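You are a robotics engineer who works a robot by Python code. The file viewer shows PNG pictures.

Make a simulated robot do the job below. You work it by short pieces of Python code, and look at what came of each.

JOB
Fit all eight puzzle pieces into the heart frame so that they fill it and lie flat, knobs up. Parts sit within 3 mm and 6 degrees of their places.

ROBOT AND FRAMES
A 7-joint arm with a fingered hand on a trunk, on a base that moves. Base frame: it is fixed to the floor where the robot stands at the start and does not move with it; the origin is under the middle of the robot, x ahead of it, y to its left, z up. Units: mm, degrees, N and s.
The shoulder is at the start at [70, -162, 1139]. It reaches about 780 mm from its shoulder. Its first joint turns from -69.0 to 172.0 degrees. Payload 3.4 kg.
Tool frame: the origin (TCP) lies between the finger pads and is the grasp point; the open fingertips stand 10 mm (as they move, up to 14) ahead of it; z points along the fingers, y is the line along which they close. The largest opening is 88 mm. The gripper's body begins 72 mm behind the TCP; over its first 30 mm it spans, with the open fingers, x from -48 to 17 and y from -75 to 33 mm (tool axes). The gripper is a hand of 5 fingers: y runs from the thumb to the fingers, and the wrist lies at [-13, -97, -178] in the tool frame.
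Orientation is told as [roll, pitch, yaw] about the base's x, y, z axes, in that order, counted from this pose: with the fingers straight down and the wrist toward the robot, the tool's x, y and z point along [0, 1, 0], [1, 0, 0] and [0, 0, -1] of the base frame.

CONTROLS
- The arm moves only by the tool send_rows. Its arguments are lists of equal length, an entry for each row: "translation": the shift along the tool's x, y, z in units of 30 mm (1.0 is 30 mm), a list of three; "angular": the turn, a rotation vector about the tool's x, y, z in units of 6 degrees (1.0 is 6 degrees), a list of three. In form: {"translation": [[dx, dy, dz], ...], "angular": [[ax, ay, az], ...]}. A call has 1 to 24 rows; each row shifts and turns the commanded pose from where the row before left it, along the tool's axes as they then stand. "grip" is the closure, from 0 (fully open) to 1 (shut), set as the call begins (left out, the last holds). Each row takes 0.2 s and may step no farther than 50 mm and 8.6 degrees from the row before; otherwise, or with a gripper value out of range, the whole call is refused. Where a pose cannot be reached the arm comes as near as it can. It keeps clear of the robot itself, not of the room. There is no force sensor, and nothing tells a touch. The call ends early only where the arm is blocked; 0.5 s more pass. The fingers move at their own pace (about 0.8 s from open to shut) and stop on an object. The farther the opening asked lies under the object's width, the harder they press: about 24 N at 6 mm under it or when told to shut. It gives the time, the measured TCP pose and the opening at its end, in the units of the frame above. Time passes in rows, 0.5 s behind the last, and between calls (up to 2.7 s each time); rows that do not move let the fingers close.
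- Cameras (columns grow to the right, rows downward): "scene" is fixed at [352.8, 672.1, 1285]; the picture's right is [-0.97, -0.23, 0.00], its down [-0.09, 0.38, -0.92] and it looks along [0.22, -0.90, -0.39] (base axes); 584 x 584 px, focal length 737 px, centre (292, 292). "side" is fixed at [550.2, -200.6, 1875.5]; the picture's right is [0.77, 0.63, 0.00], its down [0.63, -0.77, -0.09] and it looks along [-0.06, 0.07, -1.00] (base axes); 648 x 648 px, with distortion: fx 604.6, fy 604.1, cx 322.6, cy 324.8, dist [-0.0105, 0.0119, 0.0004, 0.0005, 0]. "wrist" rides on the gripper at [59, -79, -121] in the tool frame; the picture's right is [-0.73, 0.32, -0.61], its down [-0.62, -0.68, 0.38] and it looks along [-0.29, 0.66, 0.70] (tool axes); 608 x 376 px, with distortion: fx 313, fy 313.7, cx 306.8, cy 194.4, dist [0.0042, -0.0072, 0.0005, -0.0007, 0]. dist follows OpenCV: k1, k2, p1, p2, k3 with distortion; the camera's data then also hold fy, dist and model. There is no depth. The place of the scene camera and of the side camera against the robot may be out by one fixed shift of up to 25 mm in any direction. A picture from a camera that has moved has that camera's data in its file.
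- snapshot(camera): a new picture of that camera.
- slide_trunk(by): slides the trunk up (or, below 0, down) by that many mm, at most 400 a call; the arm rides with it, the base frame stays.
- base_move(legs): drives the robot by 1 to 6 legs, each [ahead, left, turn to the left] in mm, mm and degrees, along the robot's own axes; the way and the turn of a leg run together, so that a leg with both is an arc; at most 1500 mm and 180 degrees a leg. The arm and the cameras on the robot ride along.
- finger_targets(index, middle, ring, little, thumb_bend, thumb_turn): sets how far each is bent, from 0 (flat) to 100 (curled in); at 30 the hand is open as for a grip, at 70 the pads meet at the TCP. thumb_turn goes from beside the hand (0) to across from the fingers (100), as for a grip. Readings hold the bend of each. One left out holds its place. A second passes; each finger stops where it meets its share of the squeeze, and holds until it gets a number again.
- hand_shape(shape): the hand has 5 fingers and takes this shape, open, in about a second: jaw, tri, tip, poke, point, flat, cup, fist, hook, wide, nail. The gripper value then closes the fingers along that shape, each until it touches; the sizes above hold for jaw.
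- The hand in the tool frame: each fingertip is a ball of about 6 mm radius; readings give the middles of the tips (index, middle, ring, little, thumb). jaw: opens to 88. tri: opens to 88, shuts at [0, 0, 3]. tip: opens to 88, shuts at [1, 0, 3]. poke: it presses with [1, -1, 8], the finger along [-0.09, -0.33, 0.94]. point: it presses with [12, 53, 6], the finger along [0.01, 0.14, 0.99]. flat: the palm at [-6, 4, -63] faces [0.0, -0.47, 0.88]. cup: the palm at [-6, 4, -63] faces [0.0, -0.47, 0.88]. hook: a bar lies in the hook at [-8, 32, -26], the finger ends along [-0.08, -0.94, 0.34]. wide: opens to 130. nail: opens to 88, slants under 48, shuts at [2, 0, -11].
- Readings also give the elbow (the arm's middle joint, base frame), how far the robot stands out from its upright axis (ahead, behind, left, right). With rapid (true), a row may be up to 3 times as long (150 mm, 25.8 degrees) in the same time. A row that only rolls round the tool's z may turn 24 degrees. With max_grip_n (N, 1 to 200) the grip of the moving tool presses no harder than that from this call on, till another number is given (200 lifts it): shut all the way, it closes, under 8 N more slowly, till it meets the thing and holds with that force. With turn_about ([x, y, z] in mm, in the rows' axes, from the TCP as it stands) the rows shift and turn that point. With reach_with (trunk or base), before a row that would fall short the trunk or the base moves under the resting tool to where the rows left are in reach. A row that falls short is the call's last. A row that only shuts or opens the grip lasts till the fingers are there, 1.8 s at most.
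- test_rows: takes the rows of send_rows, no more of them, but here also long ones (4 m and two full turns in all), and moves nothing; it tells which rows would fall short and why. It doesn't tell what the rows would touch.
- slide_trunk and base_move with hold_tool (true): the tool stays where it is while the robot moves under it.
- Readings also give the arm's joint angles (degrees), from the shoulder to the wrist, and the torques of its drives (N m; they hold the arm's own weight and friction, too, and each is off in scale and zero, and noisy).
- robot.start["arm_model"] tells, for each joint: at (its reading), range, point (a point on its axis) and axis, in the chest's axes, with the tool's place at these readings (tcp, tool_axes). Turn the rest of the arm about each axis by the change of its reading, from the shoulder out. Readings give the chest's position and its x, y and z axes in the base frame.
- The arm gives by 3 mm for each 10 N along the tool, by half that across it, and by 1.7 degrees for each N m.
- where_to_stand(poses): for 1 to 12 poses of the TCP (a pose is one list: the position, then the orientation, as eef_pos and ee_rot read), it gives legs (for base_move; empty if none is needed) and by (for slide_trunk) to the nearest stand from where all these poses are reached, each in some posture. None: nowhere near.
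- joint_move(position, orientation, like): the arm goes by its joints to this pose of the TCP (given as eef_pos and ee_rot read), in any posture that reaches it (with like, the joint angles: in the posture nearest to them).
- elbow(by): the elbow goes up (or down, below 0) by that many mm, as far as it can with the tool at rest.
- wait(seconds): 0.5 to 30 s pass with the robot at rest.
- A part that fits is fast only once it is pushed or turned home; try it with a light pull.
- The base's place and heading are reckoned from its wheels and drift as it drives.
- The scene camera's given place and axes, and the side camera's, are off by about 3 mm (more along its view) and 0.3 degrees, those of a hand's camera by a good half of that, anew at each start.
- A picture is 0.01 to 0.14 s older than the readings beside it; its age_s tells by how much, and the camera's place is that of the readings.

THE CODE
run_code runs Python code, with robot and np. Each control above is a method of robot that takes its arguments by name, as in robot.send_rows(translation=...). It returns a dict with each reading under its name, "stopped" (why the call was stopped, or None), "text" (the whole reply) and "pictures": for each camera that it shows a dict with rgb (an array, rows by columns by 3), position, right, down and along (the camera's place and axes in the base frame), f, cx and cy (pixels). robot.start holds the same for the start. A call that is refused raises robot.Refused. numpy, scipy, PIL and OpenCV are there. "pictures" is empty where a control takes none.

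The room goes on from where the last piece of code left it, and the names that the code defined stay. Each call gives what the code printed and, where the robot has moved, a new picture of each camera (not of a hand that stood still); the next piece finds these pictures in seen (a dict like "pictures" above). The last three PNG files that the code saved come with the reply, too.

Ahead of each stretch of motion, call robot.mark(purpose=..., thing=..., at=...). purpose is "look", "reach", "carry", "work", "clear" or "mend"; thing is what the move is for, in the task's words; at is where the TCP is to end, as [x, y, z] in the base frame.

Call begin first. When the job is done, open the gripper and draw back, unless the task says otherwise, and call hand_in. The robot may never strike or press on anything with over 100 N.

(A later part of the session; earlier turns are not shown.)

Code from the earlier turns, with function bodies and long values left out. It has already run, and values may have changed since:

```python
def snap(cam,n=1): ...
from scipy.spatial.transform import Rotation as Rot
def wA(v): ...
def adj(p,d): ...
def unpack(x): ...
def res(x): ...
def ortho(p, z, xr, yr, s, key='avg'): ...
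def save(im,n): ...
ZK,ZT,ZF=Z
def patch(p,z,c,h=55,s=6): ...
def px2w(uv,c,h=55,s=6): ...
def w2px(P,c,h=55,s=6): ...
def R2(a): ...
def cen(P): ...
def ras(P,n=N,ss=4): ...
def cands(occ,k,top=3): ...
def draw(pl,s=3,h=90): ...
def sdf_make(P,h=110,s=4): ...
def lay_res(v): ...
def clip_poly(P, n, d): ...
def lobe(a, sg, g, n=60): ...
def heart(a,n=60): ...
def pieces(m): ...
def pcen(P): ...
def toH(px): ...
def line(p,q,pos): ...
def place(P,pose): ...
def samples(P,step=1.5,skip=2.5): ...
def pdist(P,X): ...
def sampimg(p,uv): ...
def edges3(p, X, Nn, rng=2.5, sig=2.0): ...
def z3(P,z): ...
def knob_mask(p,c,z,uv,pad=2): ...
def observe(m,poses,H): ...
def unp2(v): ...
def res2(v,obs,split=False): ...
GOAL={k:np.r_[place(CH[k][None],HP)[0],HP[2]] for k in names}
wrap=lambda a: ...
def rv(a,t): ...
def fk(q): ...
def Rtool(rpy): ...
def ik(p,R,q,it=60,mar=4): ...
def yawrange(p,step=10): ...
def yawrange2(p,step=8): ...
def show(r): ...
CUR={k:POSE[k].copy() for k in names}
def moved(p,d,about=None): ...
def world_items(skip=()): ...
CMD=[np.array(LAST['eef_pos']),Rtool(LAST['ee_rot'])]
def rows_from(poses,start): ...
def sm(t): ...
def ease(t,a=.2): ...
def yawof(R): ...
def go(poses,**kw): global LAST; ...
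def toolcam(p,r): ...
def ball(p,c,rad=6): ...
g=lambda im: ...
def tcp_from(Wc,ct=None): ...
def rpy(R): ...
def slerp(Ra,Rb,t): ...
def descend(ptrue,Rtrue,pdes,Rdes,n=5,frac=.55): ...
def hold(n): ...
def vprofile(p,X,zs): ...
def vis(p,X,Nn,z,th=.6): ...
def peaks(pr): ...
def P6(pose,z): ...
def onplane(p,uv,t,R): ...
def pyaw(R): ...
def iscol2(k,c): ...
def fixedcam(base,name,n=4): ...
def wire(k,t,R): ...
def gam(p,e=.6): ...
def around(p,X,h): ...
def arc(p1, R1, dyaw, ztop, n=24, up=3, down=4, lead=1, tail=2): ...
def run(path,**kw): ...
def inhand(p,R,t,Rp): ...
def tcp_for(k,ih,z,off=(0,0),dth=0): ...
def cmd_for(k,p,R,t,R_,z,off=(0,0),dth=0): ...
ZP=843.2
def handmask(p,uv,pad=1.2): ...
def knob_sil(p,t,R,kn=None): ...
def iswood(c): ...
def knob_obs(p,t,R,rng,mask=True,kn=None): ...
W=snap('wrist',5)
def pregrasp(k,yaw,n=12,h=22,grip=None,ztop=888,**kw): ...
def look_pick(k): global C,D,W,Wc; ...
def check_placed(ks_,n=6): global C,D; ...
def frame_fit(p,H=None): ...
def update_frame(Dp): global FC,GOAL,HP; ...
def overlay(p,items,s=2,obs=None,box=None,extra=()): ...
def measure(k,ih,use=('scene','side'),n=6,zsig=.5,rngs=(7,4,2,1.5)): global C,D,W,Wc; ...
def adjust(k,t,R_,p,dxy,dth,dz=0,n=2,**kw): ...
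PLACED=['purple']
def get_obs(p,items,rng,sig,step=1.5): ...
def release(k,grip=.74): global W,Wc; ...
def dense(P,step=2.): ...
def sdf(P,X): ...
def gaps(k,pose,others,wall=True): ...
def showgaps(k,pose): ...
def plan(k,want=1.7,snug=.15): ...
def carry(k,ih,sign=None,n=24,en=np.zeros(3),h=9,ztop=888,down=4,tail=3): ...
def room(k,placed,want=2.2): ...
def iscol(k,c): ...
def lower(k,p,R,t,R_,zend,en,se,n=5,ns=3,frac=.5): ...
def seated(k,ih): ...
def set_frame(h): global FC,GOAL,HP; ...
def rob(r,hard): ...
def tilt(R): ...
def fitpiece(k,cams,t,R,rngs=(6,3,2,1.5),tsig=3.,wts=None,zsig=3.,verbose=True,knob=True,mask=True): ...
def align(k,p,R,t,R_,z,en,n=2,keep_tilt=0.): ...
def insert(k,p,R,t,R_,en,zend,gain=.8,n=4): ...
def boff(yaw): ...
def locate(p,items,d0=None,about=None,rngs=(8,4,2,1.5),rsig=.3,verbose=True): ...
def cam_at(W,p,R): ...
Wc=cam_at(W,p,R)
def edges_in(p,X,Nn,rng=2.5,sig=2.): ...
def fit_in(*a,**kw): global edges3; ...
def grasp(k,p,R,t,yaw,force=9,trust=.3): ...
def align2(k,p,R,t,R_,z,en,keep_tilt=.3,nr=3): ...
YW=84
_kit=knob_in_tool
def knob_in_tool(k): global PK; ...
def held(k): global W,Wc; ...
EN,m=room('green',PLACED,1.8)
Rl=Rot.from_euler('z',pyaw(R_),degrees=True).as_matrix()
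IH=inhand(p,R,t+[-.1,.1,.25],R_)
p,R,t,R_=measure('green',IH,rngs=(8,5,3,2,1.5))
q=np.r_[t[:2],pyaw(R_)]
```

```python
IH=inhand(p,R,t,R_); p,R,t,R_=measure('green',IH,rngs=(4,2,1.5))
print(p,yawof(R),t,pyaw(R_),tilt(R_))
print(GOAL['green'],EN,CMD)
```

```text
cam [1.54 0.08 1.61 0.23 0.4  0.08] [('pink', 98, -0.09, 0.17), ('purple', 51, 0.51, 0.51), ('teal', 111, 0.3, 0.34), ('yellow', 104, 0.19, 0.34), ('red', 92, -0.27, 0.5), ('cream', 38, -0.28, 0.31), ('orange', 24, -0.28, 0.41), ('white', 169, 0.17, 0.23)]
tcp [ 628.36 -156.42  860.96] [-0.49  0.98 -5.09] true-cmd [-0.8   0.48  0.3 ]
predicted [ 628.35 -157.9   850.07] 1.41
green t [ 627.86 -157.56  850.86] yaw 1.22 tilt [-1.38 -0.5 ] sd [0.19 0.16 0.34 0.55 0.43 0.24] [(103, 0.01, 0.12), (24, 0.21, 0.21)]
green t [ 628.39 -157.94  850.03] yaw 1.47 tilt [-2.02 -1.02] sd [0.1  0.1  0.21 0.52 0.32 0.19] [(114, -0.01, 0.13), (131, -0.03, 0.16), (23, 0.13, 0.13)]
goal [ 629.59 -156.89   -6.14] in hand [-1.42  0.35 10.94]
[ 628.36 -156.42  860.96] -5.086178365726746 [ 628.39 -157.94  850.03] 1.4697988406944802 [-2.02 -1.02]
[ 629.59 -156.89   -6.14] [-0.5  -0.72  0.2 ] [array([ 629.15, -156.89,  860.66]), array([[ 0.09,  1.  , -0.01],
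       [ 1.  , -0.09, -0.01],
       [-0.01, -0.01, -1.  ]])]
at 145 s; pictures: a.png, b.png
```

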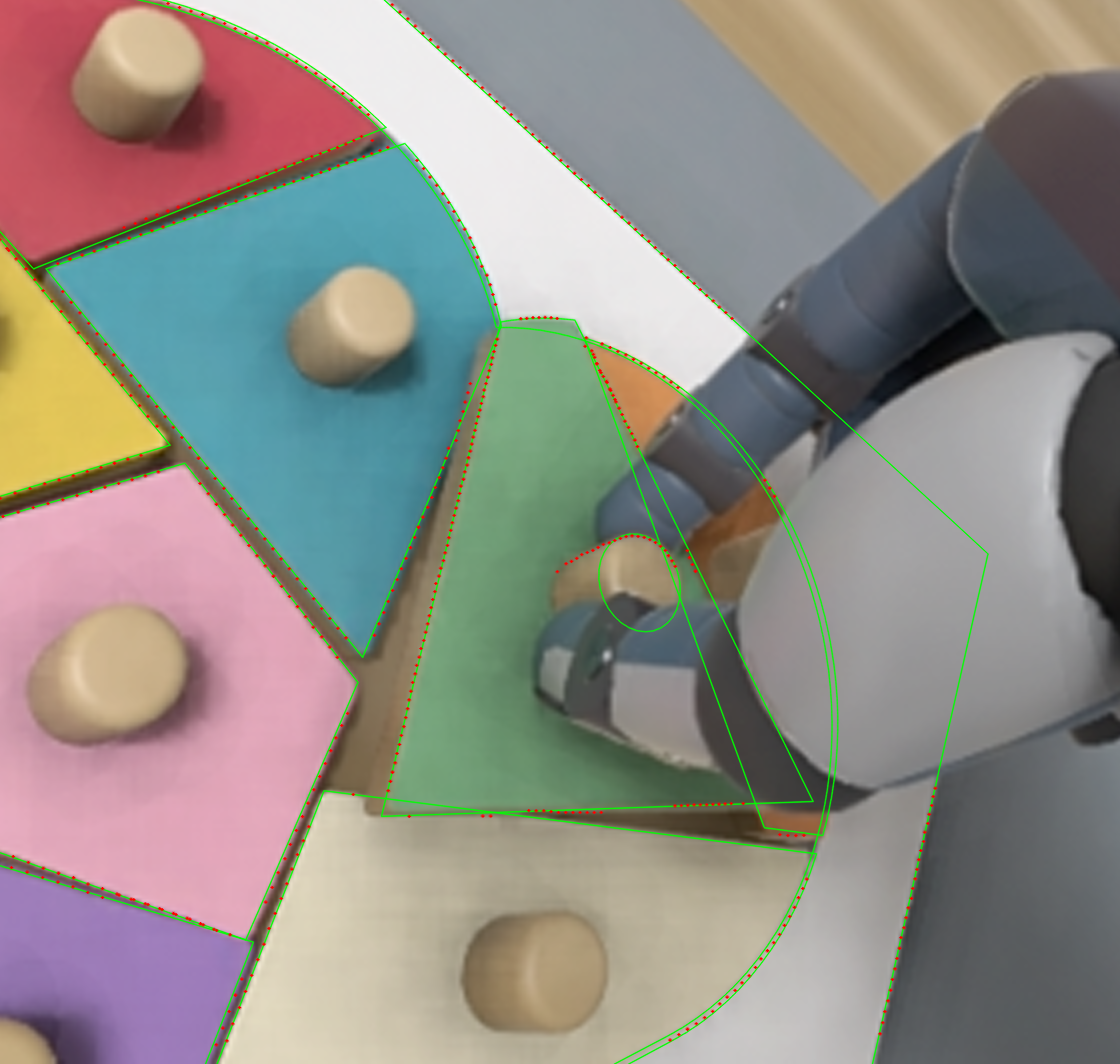

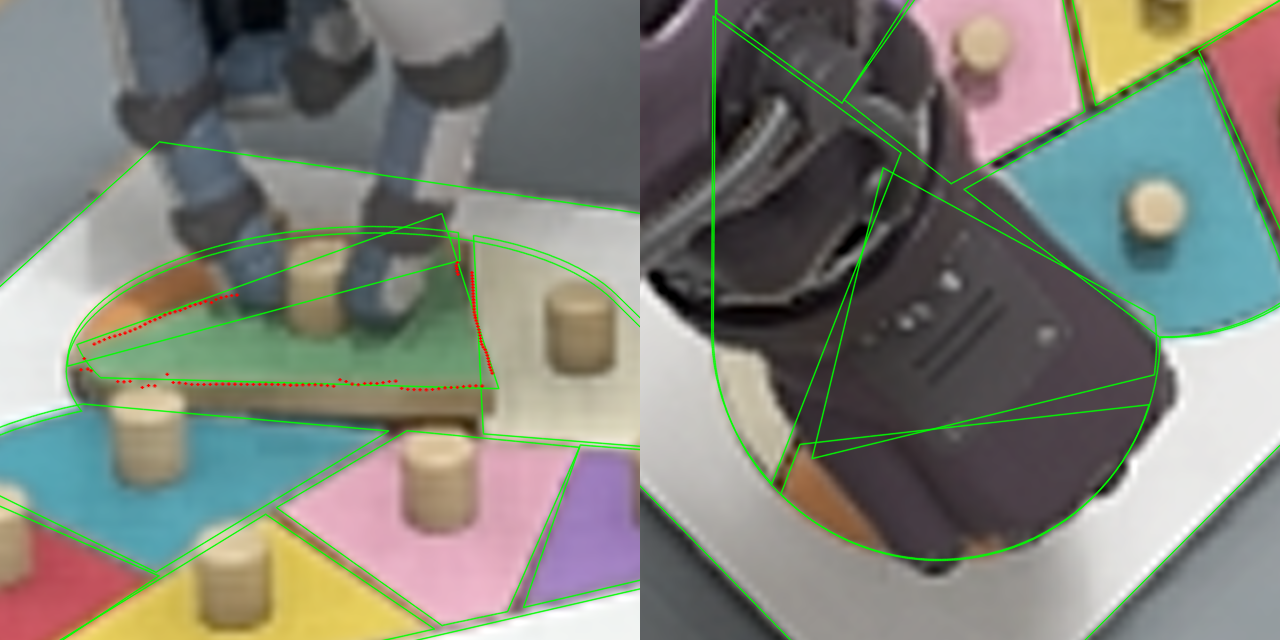

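```python
robot.mark(purpose='carry',thing='green puzzle piece',at=[629.1,-156.3,854.0])
t2=np.array([628.15,-157.75,850.4])
tl=tilt(R_)*.5; Rl=Rot.from_rotvec(np.r_[-tl,0],degrees=True).as_matrix()@R_
IH=inhand(p,R,t2,R_)
a,Ra=cmd_for('green',p,R,t2,Rl,ZP+7.3,EN[:2],EN[2]); d=a-CMD[0]; print(d,rpy(Ra))
run([(CMD[0]+np.r_[d[:2]*h*.8,d[2]+zz],slerp(CMD[1],Ra,h)) for h,zz in[(.3,.8),(.8,.8),(1,.4),(1,0)]])
p,R,t,R_=measure('green',IH)
q=np.r_[t[:2],pyaw(R_)]; print(q-GOAL['green']-EN,showgaps('green',q))
```

```text
[ 1.18 -0.09  0.12] [  0.53   1.1  -12.74]
3.7 1.0 every row is in reach
{'stopped': None, 'time': 146.3, 'eef_pos': [628.3, -155.9, 860.9], 'ee_rot': [0.6, 1.3, -12.5], 'width': 6.0, 'joint angles': [97.3, 36.1, -120.2, 116.6, 45.2, -70.6, 108.4], 'elbow': [467.0, -376.2, 1158.7], 'chest position': [133.9, -54.4, 1137.8], 'robot x, y, heading': [134.2, -47.0, 0.1]}
[[0.9, 9.2, 4.1], [-7.1, -2.5, -46.6], [-21.0, -5.7, -52.8], [-30.9, -4.5, -56.9], [0.4, -11.4, 3.2]] [66.0, 99.0, 100.0, 100.0, 67.0, 100.0]
cmd [ 630.1  -156.97  860.78] [  0.53   1.1  -12.74] err [-1.8   1.07  0.12]
cam [ 0.94  1.58  0.91  0.23  0.4  -0.03] [('pink', 98, 0.02, 0.17), ('purple', 39, 0.47, 0.47), ('teal', 116, 0.31, 0.31), ('yellow', 104, 0.19, 0.31), ('red', 95, -0.34, 0.55), ('cream', 55, -0.1, 0.35), ('orange', 12, -0.29, 0.29), ('white', 165, 0.19, 0.28)]
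tcp [ 628.87 -155.3   862.25] [  0.7    1.68 -12.55] true-cmd [-1.23  1.66  1.47]
predicted [ 628.41 -156.36  851.67] -6.02
green t [ 628.04 -155.9   852.28] yaw -7.10 tilt [-0.05  0.12] sd [0.15 0.17 0.32 0.57 0.39 0.22] [(107, 0.02, 0.14), (25, 0.09, 0.16)]
green t [ 628.38 -156.35  851.48] yaw -6.79 tilt [-1.05 -0.48] sd [0.12 0.12 0.24 0.54 0.36 0.22] [(105, 0.07, 0.2), (130, 0.05, 0.3), (23, 0.18, 0.18)]
goal [ 629.59 -156.89   -6.14] in hand [-1.26  0.07 10.76]
[-0.71  1.26 -0.85] {'wall': 1.18, 'teal': 0.48, 'cream': 0.64, 'orange': 2.22, 'pink': 0.03}
at 146 s; pictures: scene, wrist, side, a.png, b.png
```

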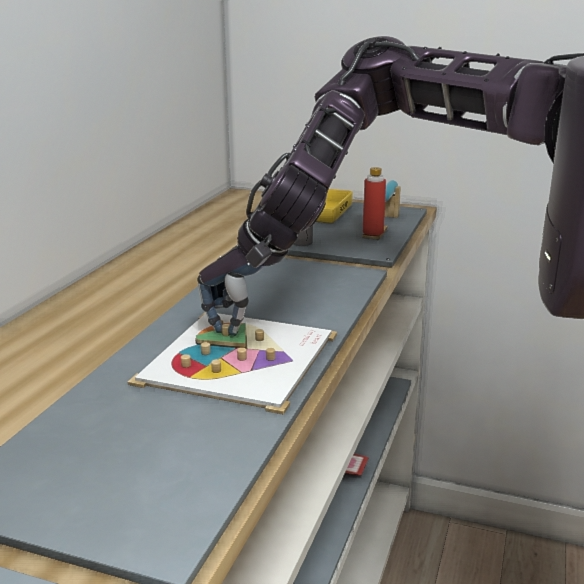

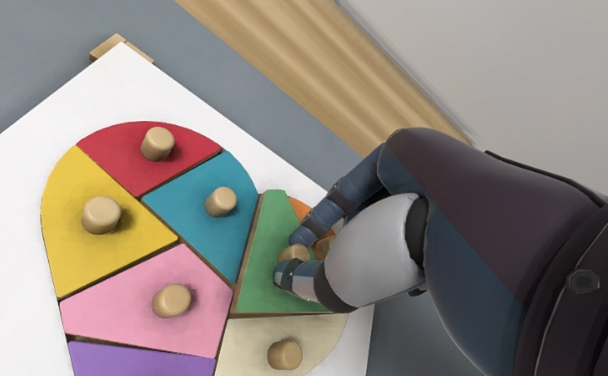

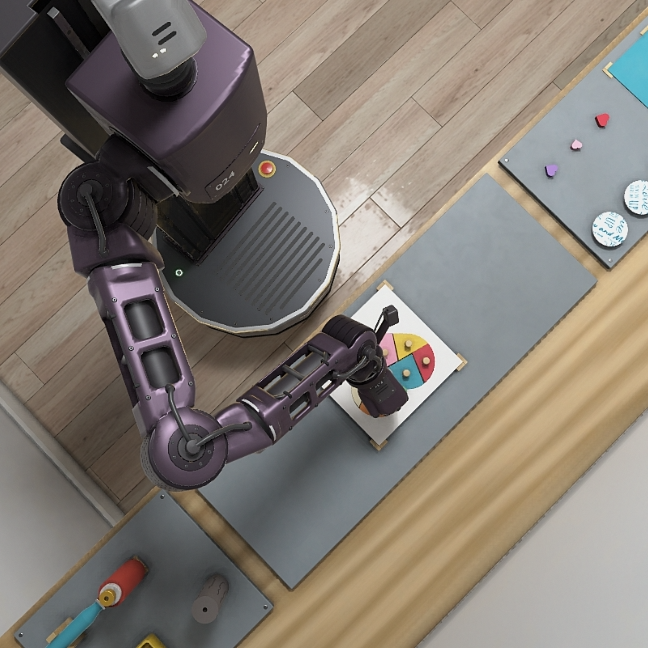

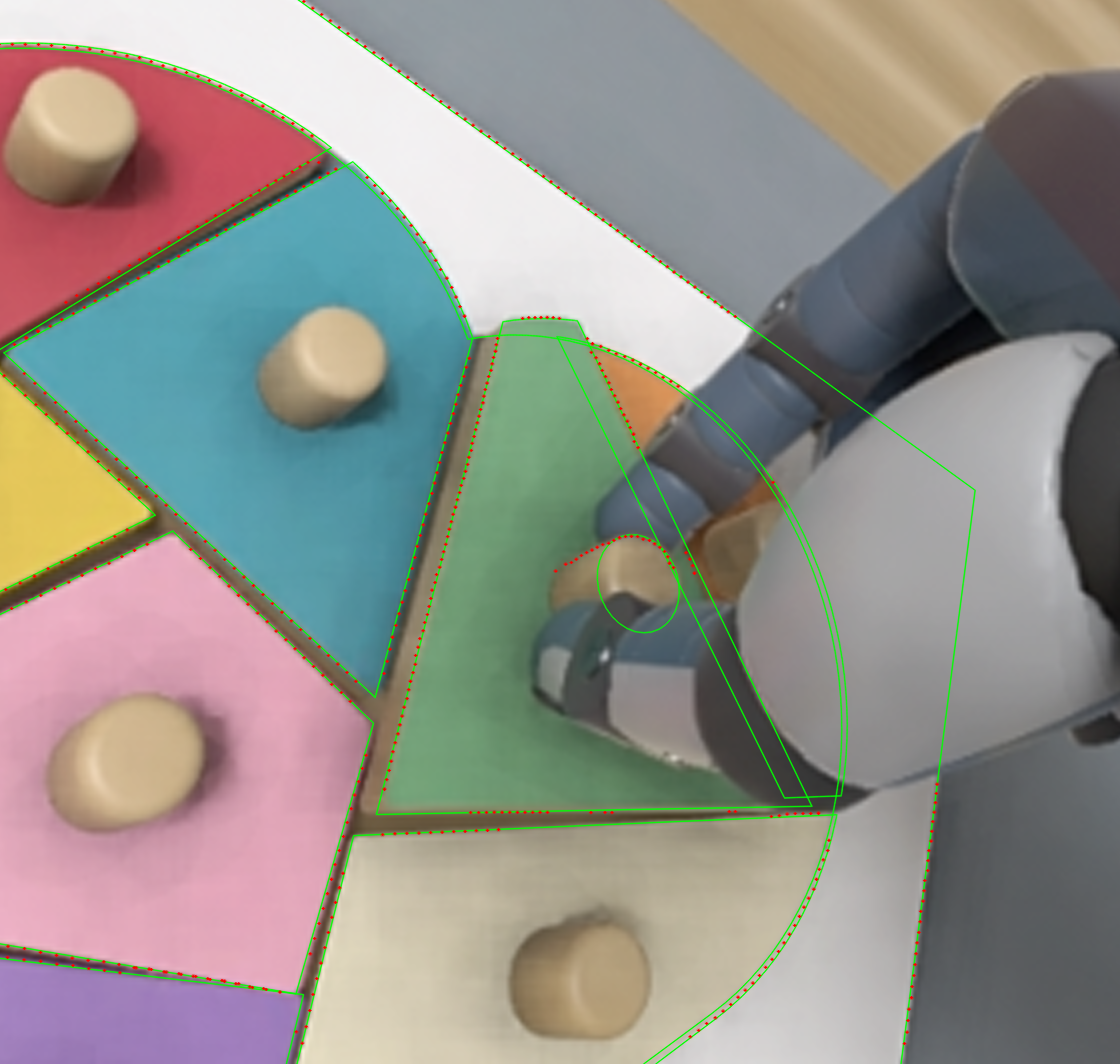

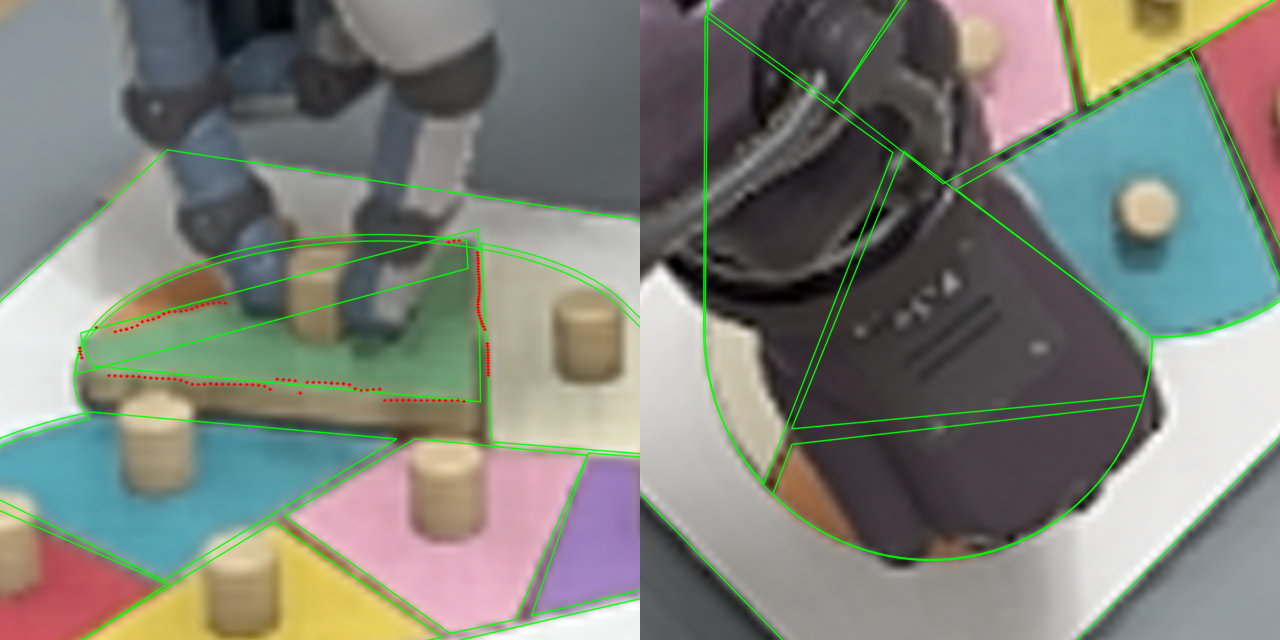

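```python
IH=inhand(p,R,t,R_)
adjust('green',t,R_,p,(0.6,-1.1),0.8,dz=-1.2,n=2)
p,R,t,R_=measure('green',IH,rngs=(4,2,1.5))
q=np.r_[t[:2],pyaw(R_)]; print(q-GOAL['green']-EN,showgaps('green',q))
```

```text
0.4 0.9 every row is in reach
{'stopped': None, 'time': 147.0, 'eef_pos': [629.0, -156.7, 859.4], 'ee_rot': [0.5, 1.4, -11.8], 'width': 6.0, 'joint angles': [97.1, 36.2, -120.4, 116.2, 44.8, -69.9, 107.5], 'elbow': [469.0, -372.5, 1160.5], 'chest position': [133.9, -54.4, 1137.8], 'robot x, y, heading': [134.2, -47.0, 0.1]}
[[0.9, 9.2, 4.1], [-7.1, -2.5, -46.6], [-21.0, -5.7, -52.8], [-30.9, -4.5, -56.9], [0.4, -11.4, 3.2]] [66.0, 99.0, 100.0, 100.0, 67.0, 100.0]
cmd [ 630.68 -158.06  859.58] [  0.53   1.1  -11.94] err [-1.68  1.36 -0.18]
cam [1.1  0.33 2.34 0.15 0.37 0.05] [('pink', 98, 0.05, 0.17), ('purple', 39, 0.39, 0.39), ('teal', 116, 0.32, 0.33), ('yellow', 104, 0.2, 0.33), ('red', 92, -0.3, 0.55), ('cream', 58, 0.13, 0.28), ('orange', 12, -0.34, 0.34), ('white', 164, 0.13, 0.23)]
tcp [ 630.12 -156.11  860.01] [  0.55   1.68 -11.74] true-cmd [-0.56  1.95  0.43]
predicted [ 629.64 -157.2   849.24] -5.97
green t [ 629.46 -156.83  849.78] yaw -6.44 tilt [0.21 0.43] sd [0.15 0.17 0.32 0.53 0.39 0.22] [(117, 0.06, 0.17), (25, 0.01, 0.09)]
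green t [ 629.74 -157.24  849.08] yaw -6.32 tilt [-0.72 -0.01] sd [0.11 0.12 0.24 0.51 0.34 0.21] [(117, 0.05, 0.24), (144, 0.14, 0.19), (24, 0.09, 0.16)]
goal [ 629.59 -156.89   -6.14] in hand [-1.28  0.18 10.92]
[ 0.66  0.37 -0.39] {'wall': 0.52, 'teal': 1.16, 'cream': 1.94, 'orange': 0.91, 'pink': 1.15}
at 147 s; pictures: scene, wrist, side, a.png, b.png
```

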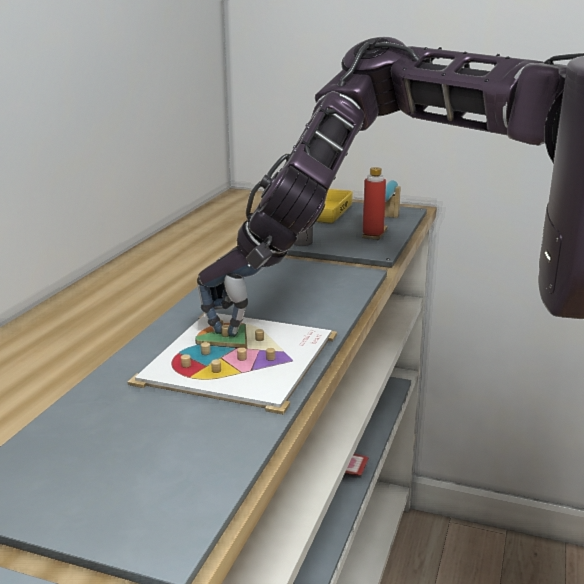

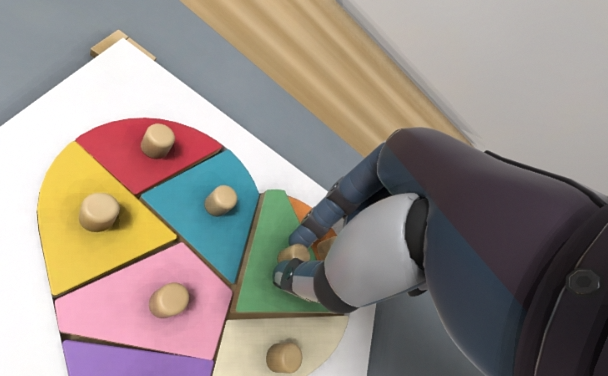

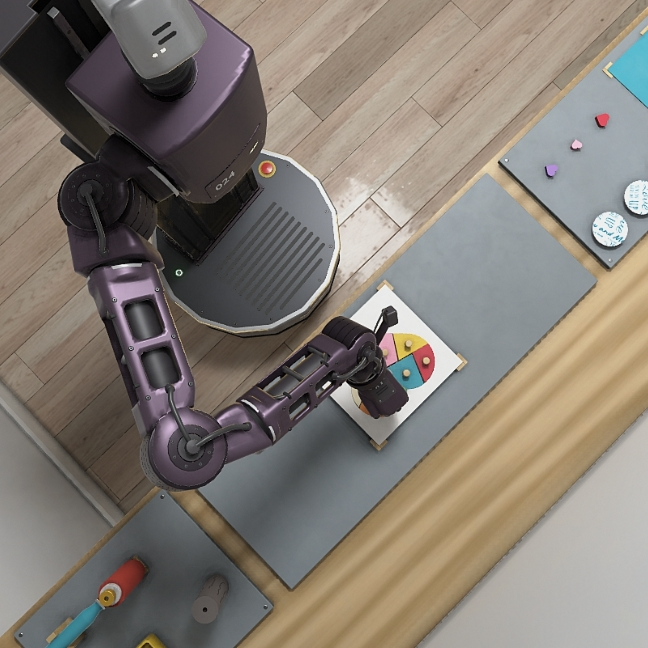

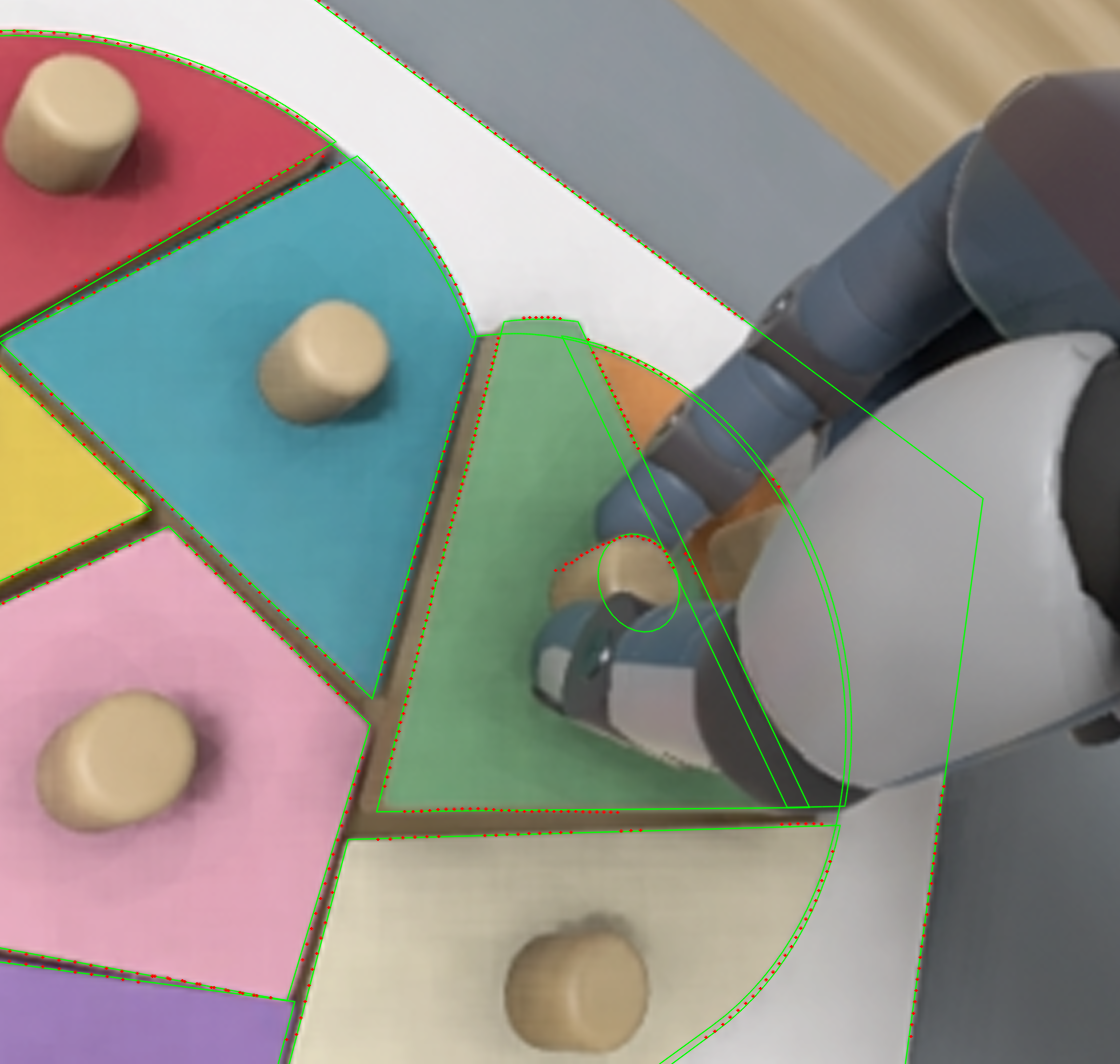

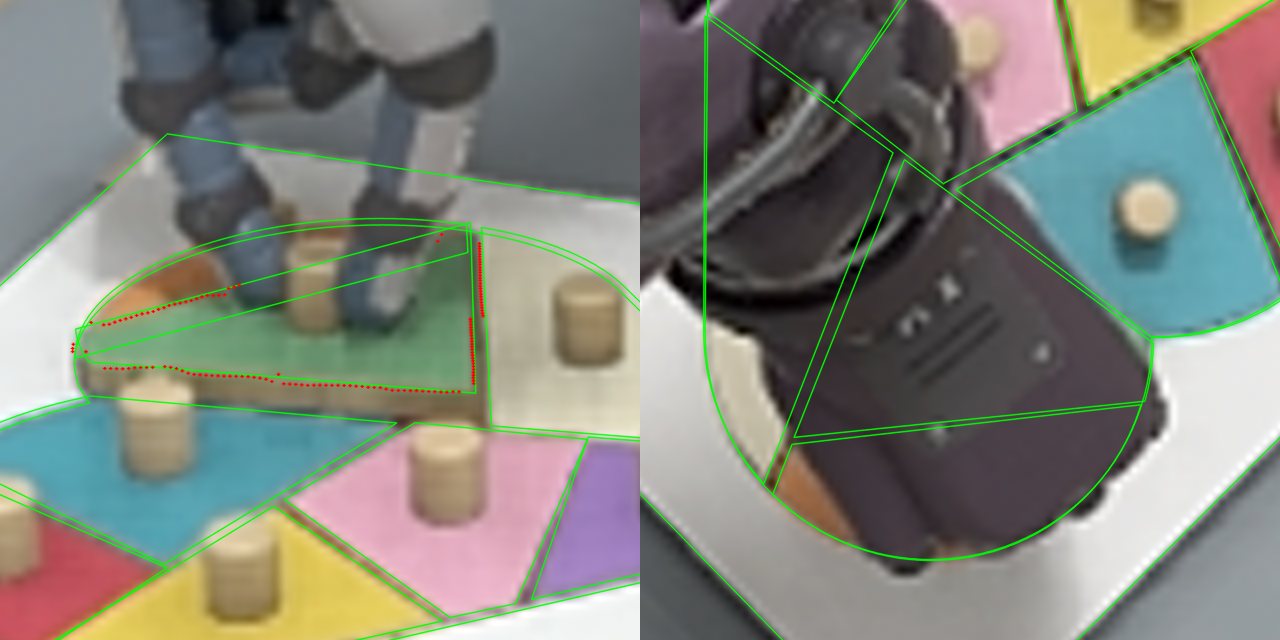

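```python
IH=inhand(p,R,t,R_)
dz=ZP-849.4
run([(CMD[0]+np.r_[-.3,0,dz*z],CMD[1]) for z in (.12,.4,.78,1.)])
p,R,t,R_=seated('green',IH)
```

```text
0.0 2.4 every row is in reach
{'stopped': None, 'time': 148.3, 'eef_pos': [629.0, -157.9, 853.8], 'ee_rot': [0.5, 1.4, -11.8], 'width': 6.0, 'joint angles': [96.2, 36.1, -120.5, 115.9, 43.9, -69.8, 108.0], 'elbow': [465.6, -375.8, 1150.9], 'chest position': [133.9, -54.4, 1137.8], 'robot x, y, heading': [134.2, -47.0, 0.1]}
[[0.9, 9.2, 4.1], [-7.1, -2.5, -46.6], [-21.0, -5.7, -52.8], [-30.9, -4.5, -56.9], [0.4, -11.4, 3.2]] [66.0, 99.0, 100.0, 100.0, 67.0, 100.0]
cmd [ 630.38 -158.06  853.38] [  0.53   1.1  -11.94] err [-1.38  0.16  0.42]
cam [ 0.99  0.48  2.51  0.24  0.33 -0.04] [('pink', 98, 0.06, 0.2), ('purple', 40, 0.5, 0.5), ('teal', 116, 0.33, 0.34), ('yellow', 104, 0.25, 0.31), ('red', 92, -0.31, 0.56), ('cream', 80, 0.08, 0.27), ('orange', 29, 0.08, 0.27), ('white', 163, 0.15, 0.29)]
tcp [ 629.45 -156.55  854.27] [  0.56   1.66 -11.83] true-cmd [-0.93  1.52  0.89]
predicted [ 629.08 -157.67  843.34] -6.42
green t [ 628.76 -157.07  844.76] yaw -6.83 tilt [ 0.27 -0.04] sd [0.11 0.16 0.29 0.58 0.34 0.18] [(138, 0.17, 0.34), (26, -0.1, 0.18)]
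green t [ 628.83 -157.22  844.5 ] yaw -6.91 tilt [0.03 0.08] sd [0.11 0.17 0.28 0.66 0.34 0.18] [(137, 0.24, 0.35), (22, -0.4, 0.4), (26, -0.09, 0.13)]
goal [ 629.59 -156.89   -6.14] in hand [-0.88 -0.18  9.77]
green t [ 629.17 -157.77  843.2 ] yaw -6.97 tilt [-0.  0.] sd [0.05 0.05 0.01 0.01 0.01 0.14] [(138, 0.26, 0.39), (28, -0.13, 0.14), (25, 0.19, 0.21)]
flat - goal [-0.41 -0.88 -0.83] {'wall': 1.28, 'teal': 2.04, 'cream': 0.85, 'orange': 0.55, 'pink': 1.42}
at 148 s; pictures: scene, wrist, side, a.png, b.png
```

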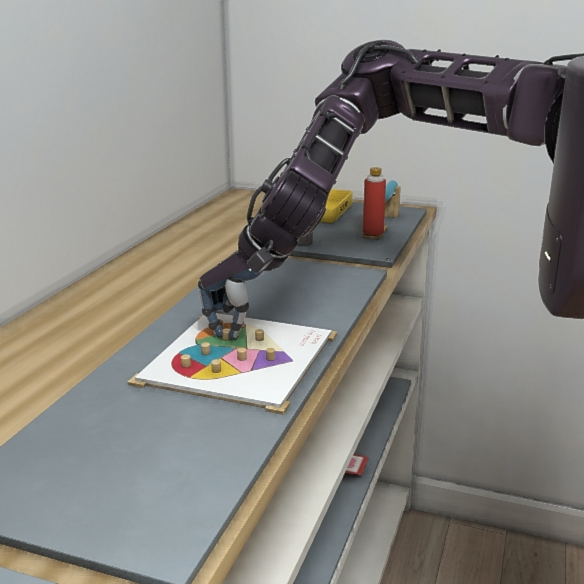

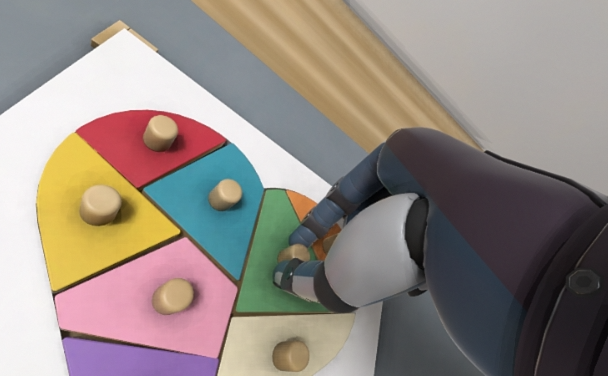

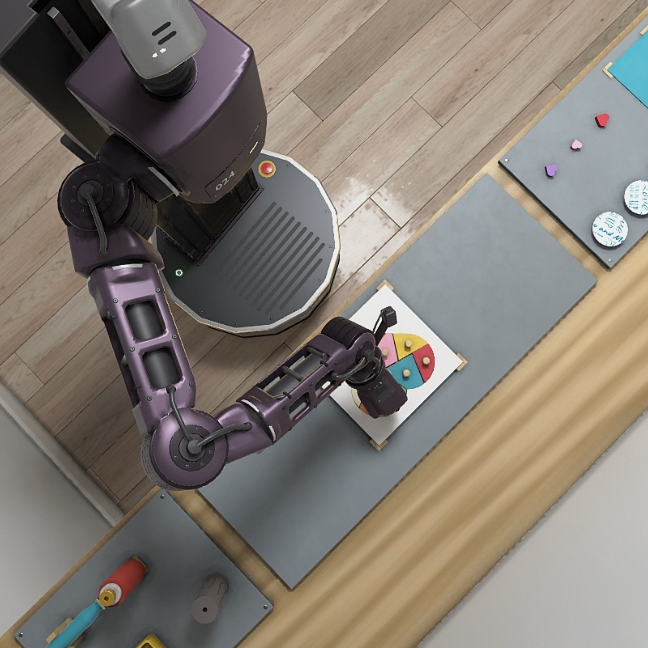

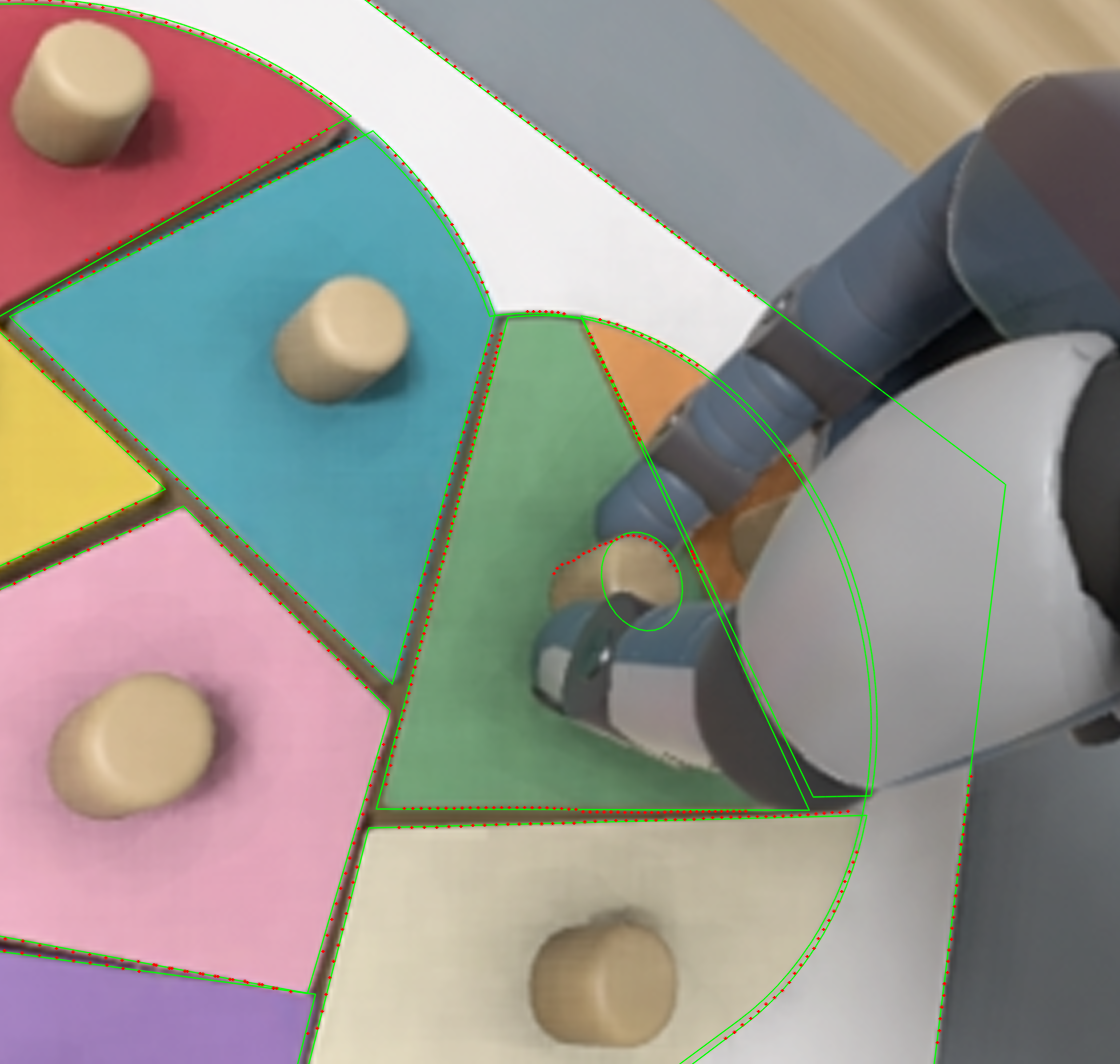

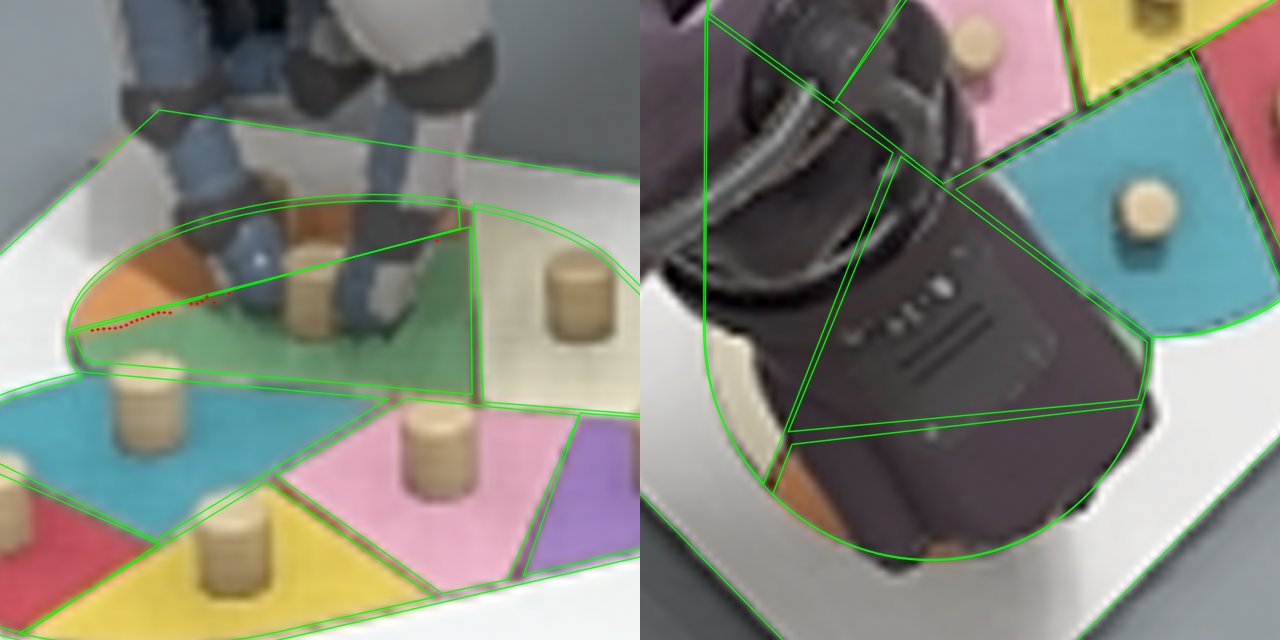

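```python
release('green')
print(CUR['green']-GOAL['green'])
print(robot.start['eef_pos'],robot.start['ee_rot'])
```

```text
{'stopped': None, 'time': 149.9, 'eef_pos': [628.9, -157.9, 853.8], 'ee_rot': [0.5, 1.4, -11.8], 'width': 23.5, 'joint angles': [96.2, 36.1, -120.5, 115.9, 43.9, -69.8, 108.0], 'elbow': [465.6, -375.8, 1150.9], 'chest position': [133.8, -54.4, 1137.8], 'robot x, y, heading': [134.2, -47.0, 0.1]}
[[-0.4, 18.1, 3.5], [-6.8, -3.2, -40.1], [-21.8, -5.4, -47.0], [-31.1, -5.8, -53.5], [-0.1, -17.9, 3.1]] [59.0, 93.0, 96.0, 97.0, 60.0, 100.0]
cmd [ 630.38 -158.06  853.38] [  0.53   1.1  -11.94] err [-1.48  0.16  0.42]
cam [0.97 0.43 2.53 0.22 0.35 0.02] [('pink', 98, -0.01, 0.16), ('purple', 40, 0.52, 0.52), ('teal', 116, 0.34, 0.35), ('yellow', 104, 0.21, 0.34), ('red', 93, -0.34, 0.63), ('cream', 55, -0.05, 0.23), ('orange', 27, 0.14, 0.28), ('white', 161, 0.18, 0.28)]
[ 629.45 -156.49  854.29] [  0.53   1.68 -11.76]
green t [ 629.22 -157.48  843.2 ] yaw -6.57 tilt [-0. -0.] sd [0.07 0.05 0.01 0.01 0.01 0.14] [(108, 0.06, 0.1), (25, 0.04, 0.07)]
goal [ 629.59 -156.89   -6.14]
[-0.37 -0.59 -0.43]
[418.2, 100.7, 1089.0] [0.1, 0.0, 0.0]
at 150 s; pictures: scene, wrist, side, c.png
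```

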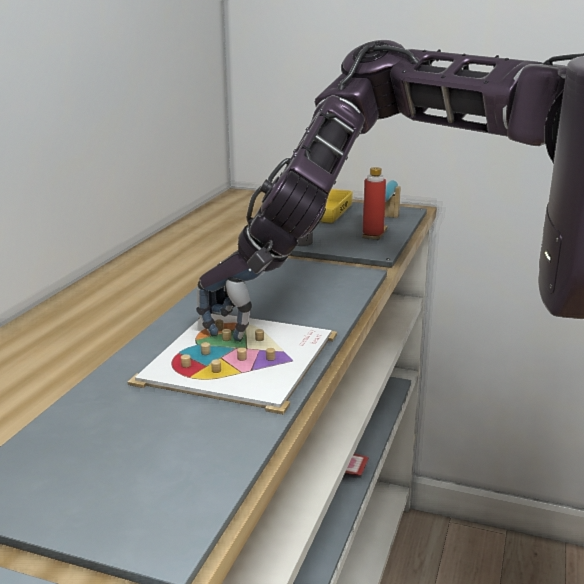

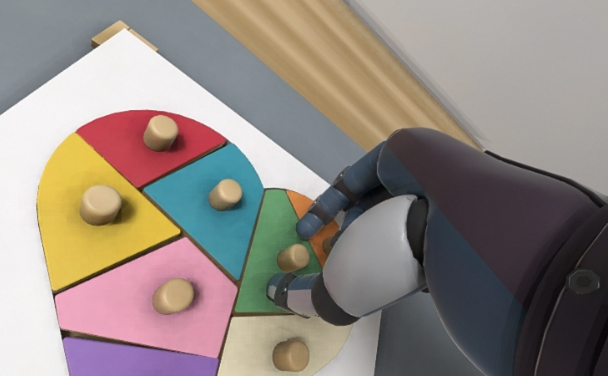

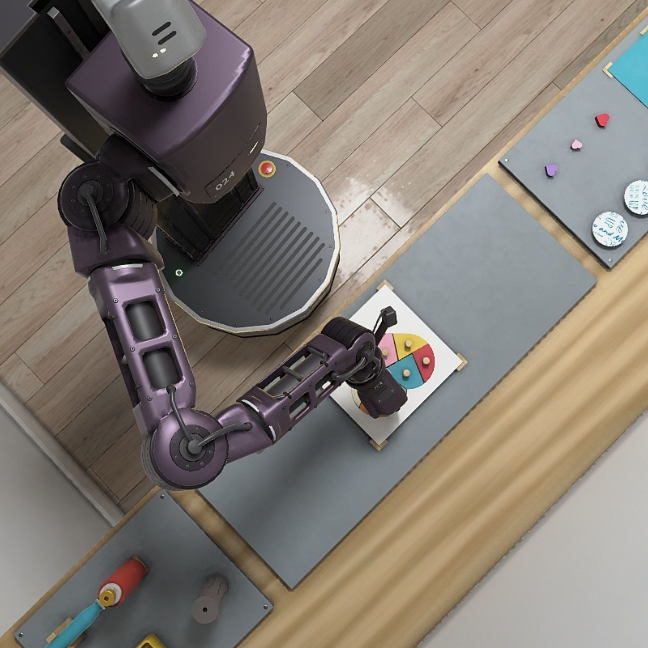

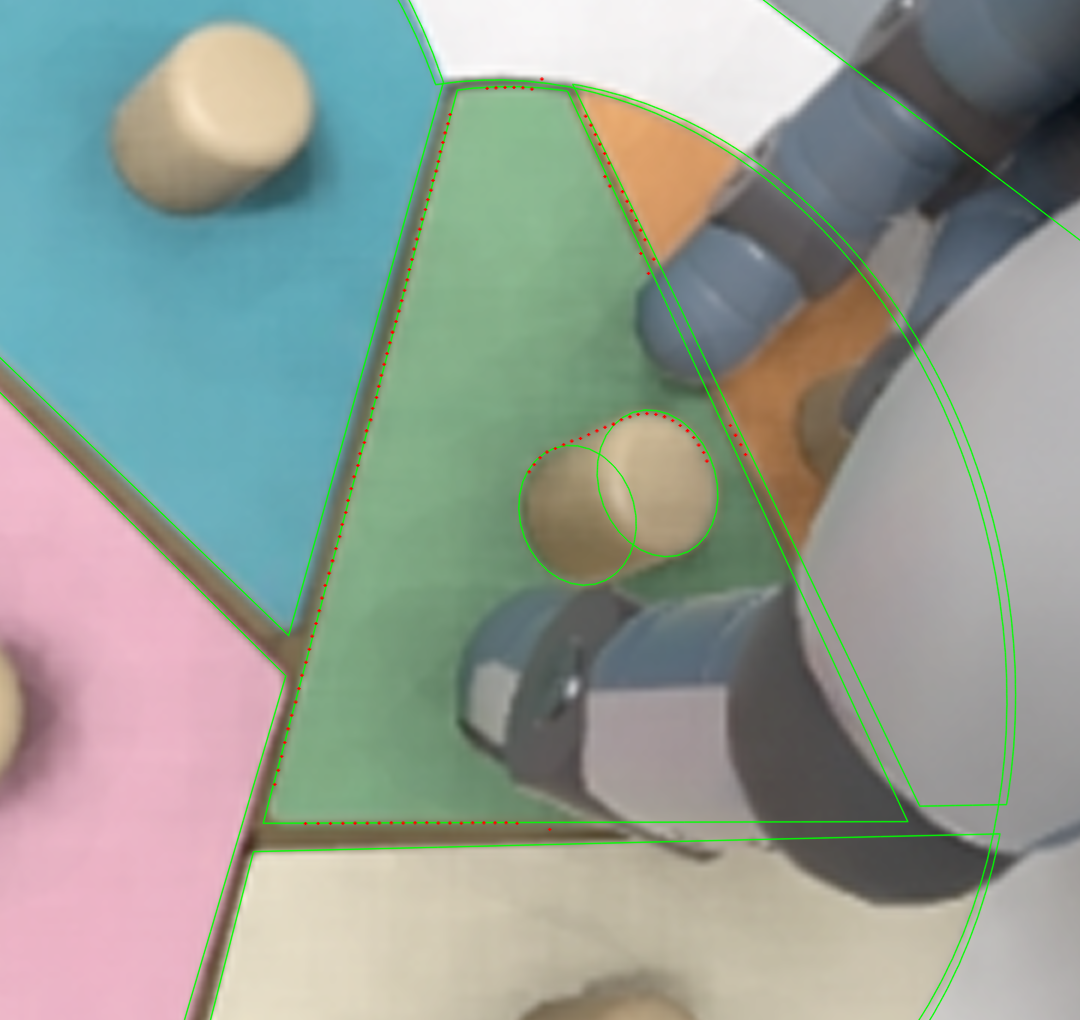

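```python
p1=np.array([560.,-255.,960.]); p0=CMD[0].copy(); R0=CMD[1].copy()
robot.mark(purpose='clear',thing='green puzzle piece',at=p1.tolist())
P_a=[(p0+np.r_[0,0,z],R0) for z in (6,20,40)]
pa=P_a[-1][0]; R1=Rtool([0,0,-12])
P_b=[(np.r_[pa[:2]+(p1-pa)[:2]*h,pa[2]+(p1[2]-pa[2])*v],slerp(R0,R1,h)) for h,v in((.06,.3),(.24,.55),(.5,.75),(.76,.9),(.93,.98),(1,1))]
T,Aa=rows_from(P_a+P_b,CMD); tx=robot.test_rows(translation=T,angular=Aa)['text']; print(tx)
assert tx.startswith('every row is in reach')
run(P_a); run(P_b,grip=0)
out=check_placed(PLACED)
```

```text
every row is in reach
fingertips at the last pose, as now bent (base frame): [[577.0, -258.0, 957.0], [555.0, -261.0, 1000.0], [550.0, -274.0, 1007.0], [547.0, -284.0, 1013.0], [542.0, -251.0, 957.0]]
0.0 20.0 every row is in reach
{'stopped': None, 'time': 151.0, 'eef_pos': [629.6, -157.6, 891.7], 'ee_rot': [0.5, 1.4, -11.8], 'width': 23.5, 'joint angles': [102.3, 37.1, -119.5, 118.4, 50.2, -70.9, 105.6], 'elbow': [461.1, -379.3, 1179.7], 'chest position': [134.3, -53.0, 1136.8], 'robot x, y, heading': [134.2, -47.0, 0.1]}
[[-0.4, 18.1, 3.5], [-6.8, -3.2, -40.1], [-20.2, -6.1, -46.4], [-30.1, -5.9, -52.7], [-0.1, -17.9, 3.1]] [59.0, 93.0, 95.0, 96.0, 60.0, 100.0]
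cmd [ 630.38 -158.06  893.38] [  0.53   1.1  -11.94] err [-0.78  0.46 -1.68]
0.3 33.9 every row is in reach
{'stopped': None, 'time': 153.4, 'eef_pos': [561.4, -253.3, 960.9], 'ee_rot': [0.1, 0.0, -11.8], 'width': 77.3, 'joint angles': [116.1, 62.9, -120.2, 137.6, 54.8, -75.6, 92.5], 'elbow': [354.6, -478.2, 1196.2], 'chest position': [134.0, -53.3, 1138.0], 'robot x, y, heading': [134.2, -47.0, 0.1]}
[[0.5, 48.9, 2.0], [-6.8, -3.2, -40.1], [-20.2, -6.1, -46.4], [-30.1, -5.9, -52.7], [0.0, -49.9, 0.3]] [32.0, 93.0, 95.0, 96.0, 34.0, 98.0]
cmd [ 560. -255.  960.] [  0.   0. -12.] err [1.4 1.7 0.9]
purple t [ 558.82 -118.21  843.2 ] yaw -5.34 tilt [0. 0.] sd [0.17 0.18 0.01 0.01 0.01 0.52] [(146, 0.37, 0.37)]
   goal [ 559.05 -117.75   -6.14] cur [ 558.75 -118.05   -5.7 ]
yellow t [615.07 -73.04 843.2 ] yaw -6.93 tilt [-0.  0.] sd [0.15 0.15 0.01 0.01 0.01 0.43] [(154, -0.17, 0.17)]
   goal [614.56 -73.89  -6.14] cur [615.15 -73.1   -6.8 ]
red t [655.72 -77.28 843.2 ] yaw -3.57 tilt [ 0. -0.] sd [0.16 0.18 0.01 0.01 0.01 0.47] [(146, 0.08, 0.16)]
   goal [656.06 -78.28  -6.14] cur [655.9 -77.3  -4.2]
teal t [ 643.51 -113.86  843.2 ] yaw -7.10 tilt [-0.  0.] sd [0.14 0.13 0.01 0.01 0.01 0.37] [(172, -0.07, 0.08)]
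   goal [ 642.71 -113.96   -6.14] cur [ 643.42 -114.05   -7.  ]
cream t [ 586.72 -167.7   843.2 ] yaw -5.96 tilt [ 0. -0.] sd [0.15 0.16 0.01 0.01 0.01 0.22] [(206, 0.08, 0.08)]
   goal [ 587.68 -167.2    -6.14] cur [ 586.65 -167.45   -5.95]
orange t [ 648.86 -183.76  843.2 ] yaw -6.15 tilt [ 0. -0.] sd [0.2  0.21 0.01 0.01 0.01 0.37] [(165, 0.08, 0.11)]
   goal [ 647.96 -183.41   -6.14] cur [ 648.55 -183.7    -5.7 ]
pink t [ 593.84 -110.04  843.2 ] yaw -7.68 tilt [-0.  0.] sd [0.13 0.17 0.01 0.01 0.01 0.51] [(148, -0.19, 0.2)]
   goal [ 594.35 -110.41   -6.14] cur [ 593.9  -110.25   -8.  ]
green t [ 628.05 -157.71  843.2 ] yaw -6.60 tilt [ 0. -0.] sd [0.18 0.14 0.01 0.01 0.01 0.36] [(152, 0.01, 0.09)]
   goal [ 629.59 -156.89   -6.14] cur [ 629.22 -157.48   -6.57]
at 160 s; pictures: scene, wrist, side, b.png
```

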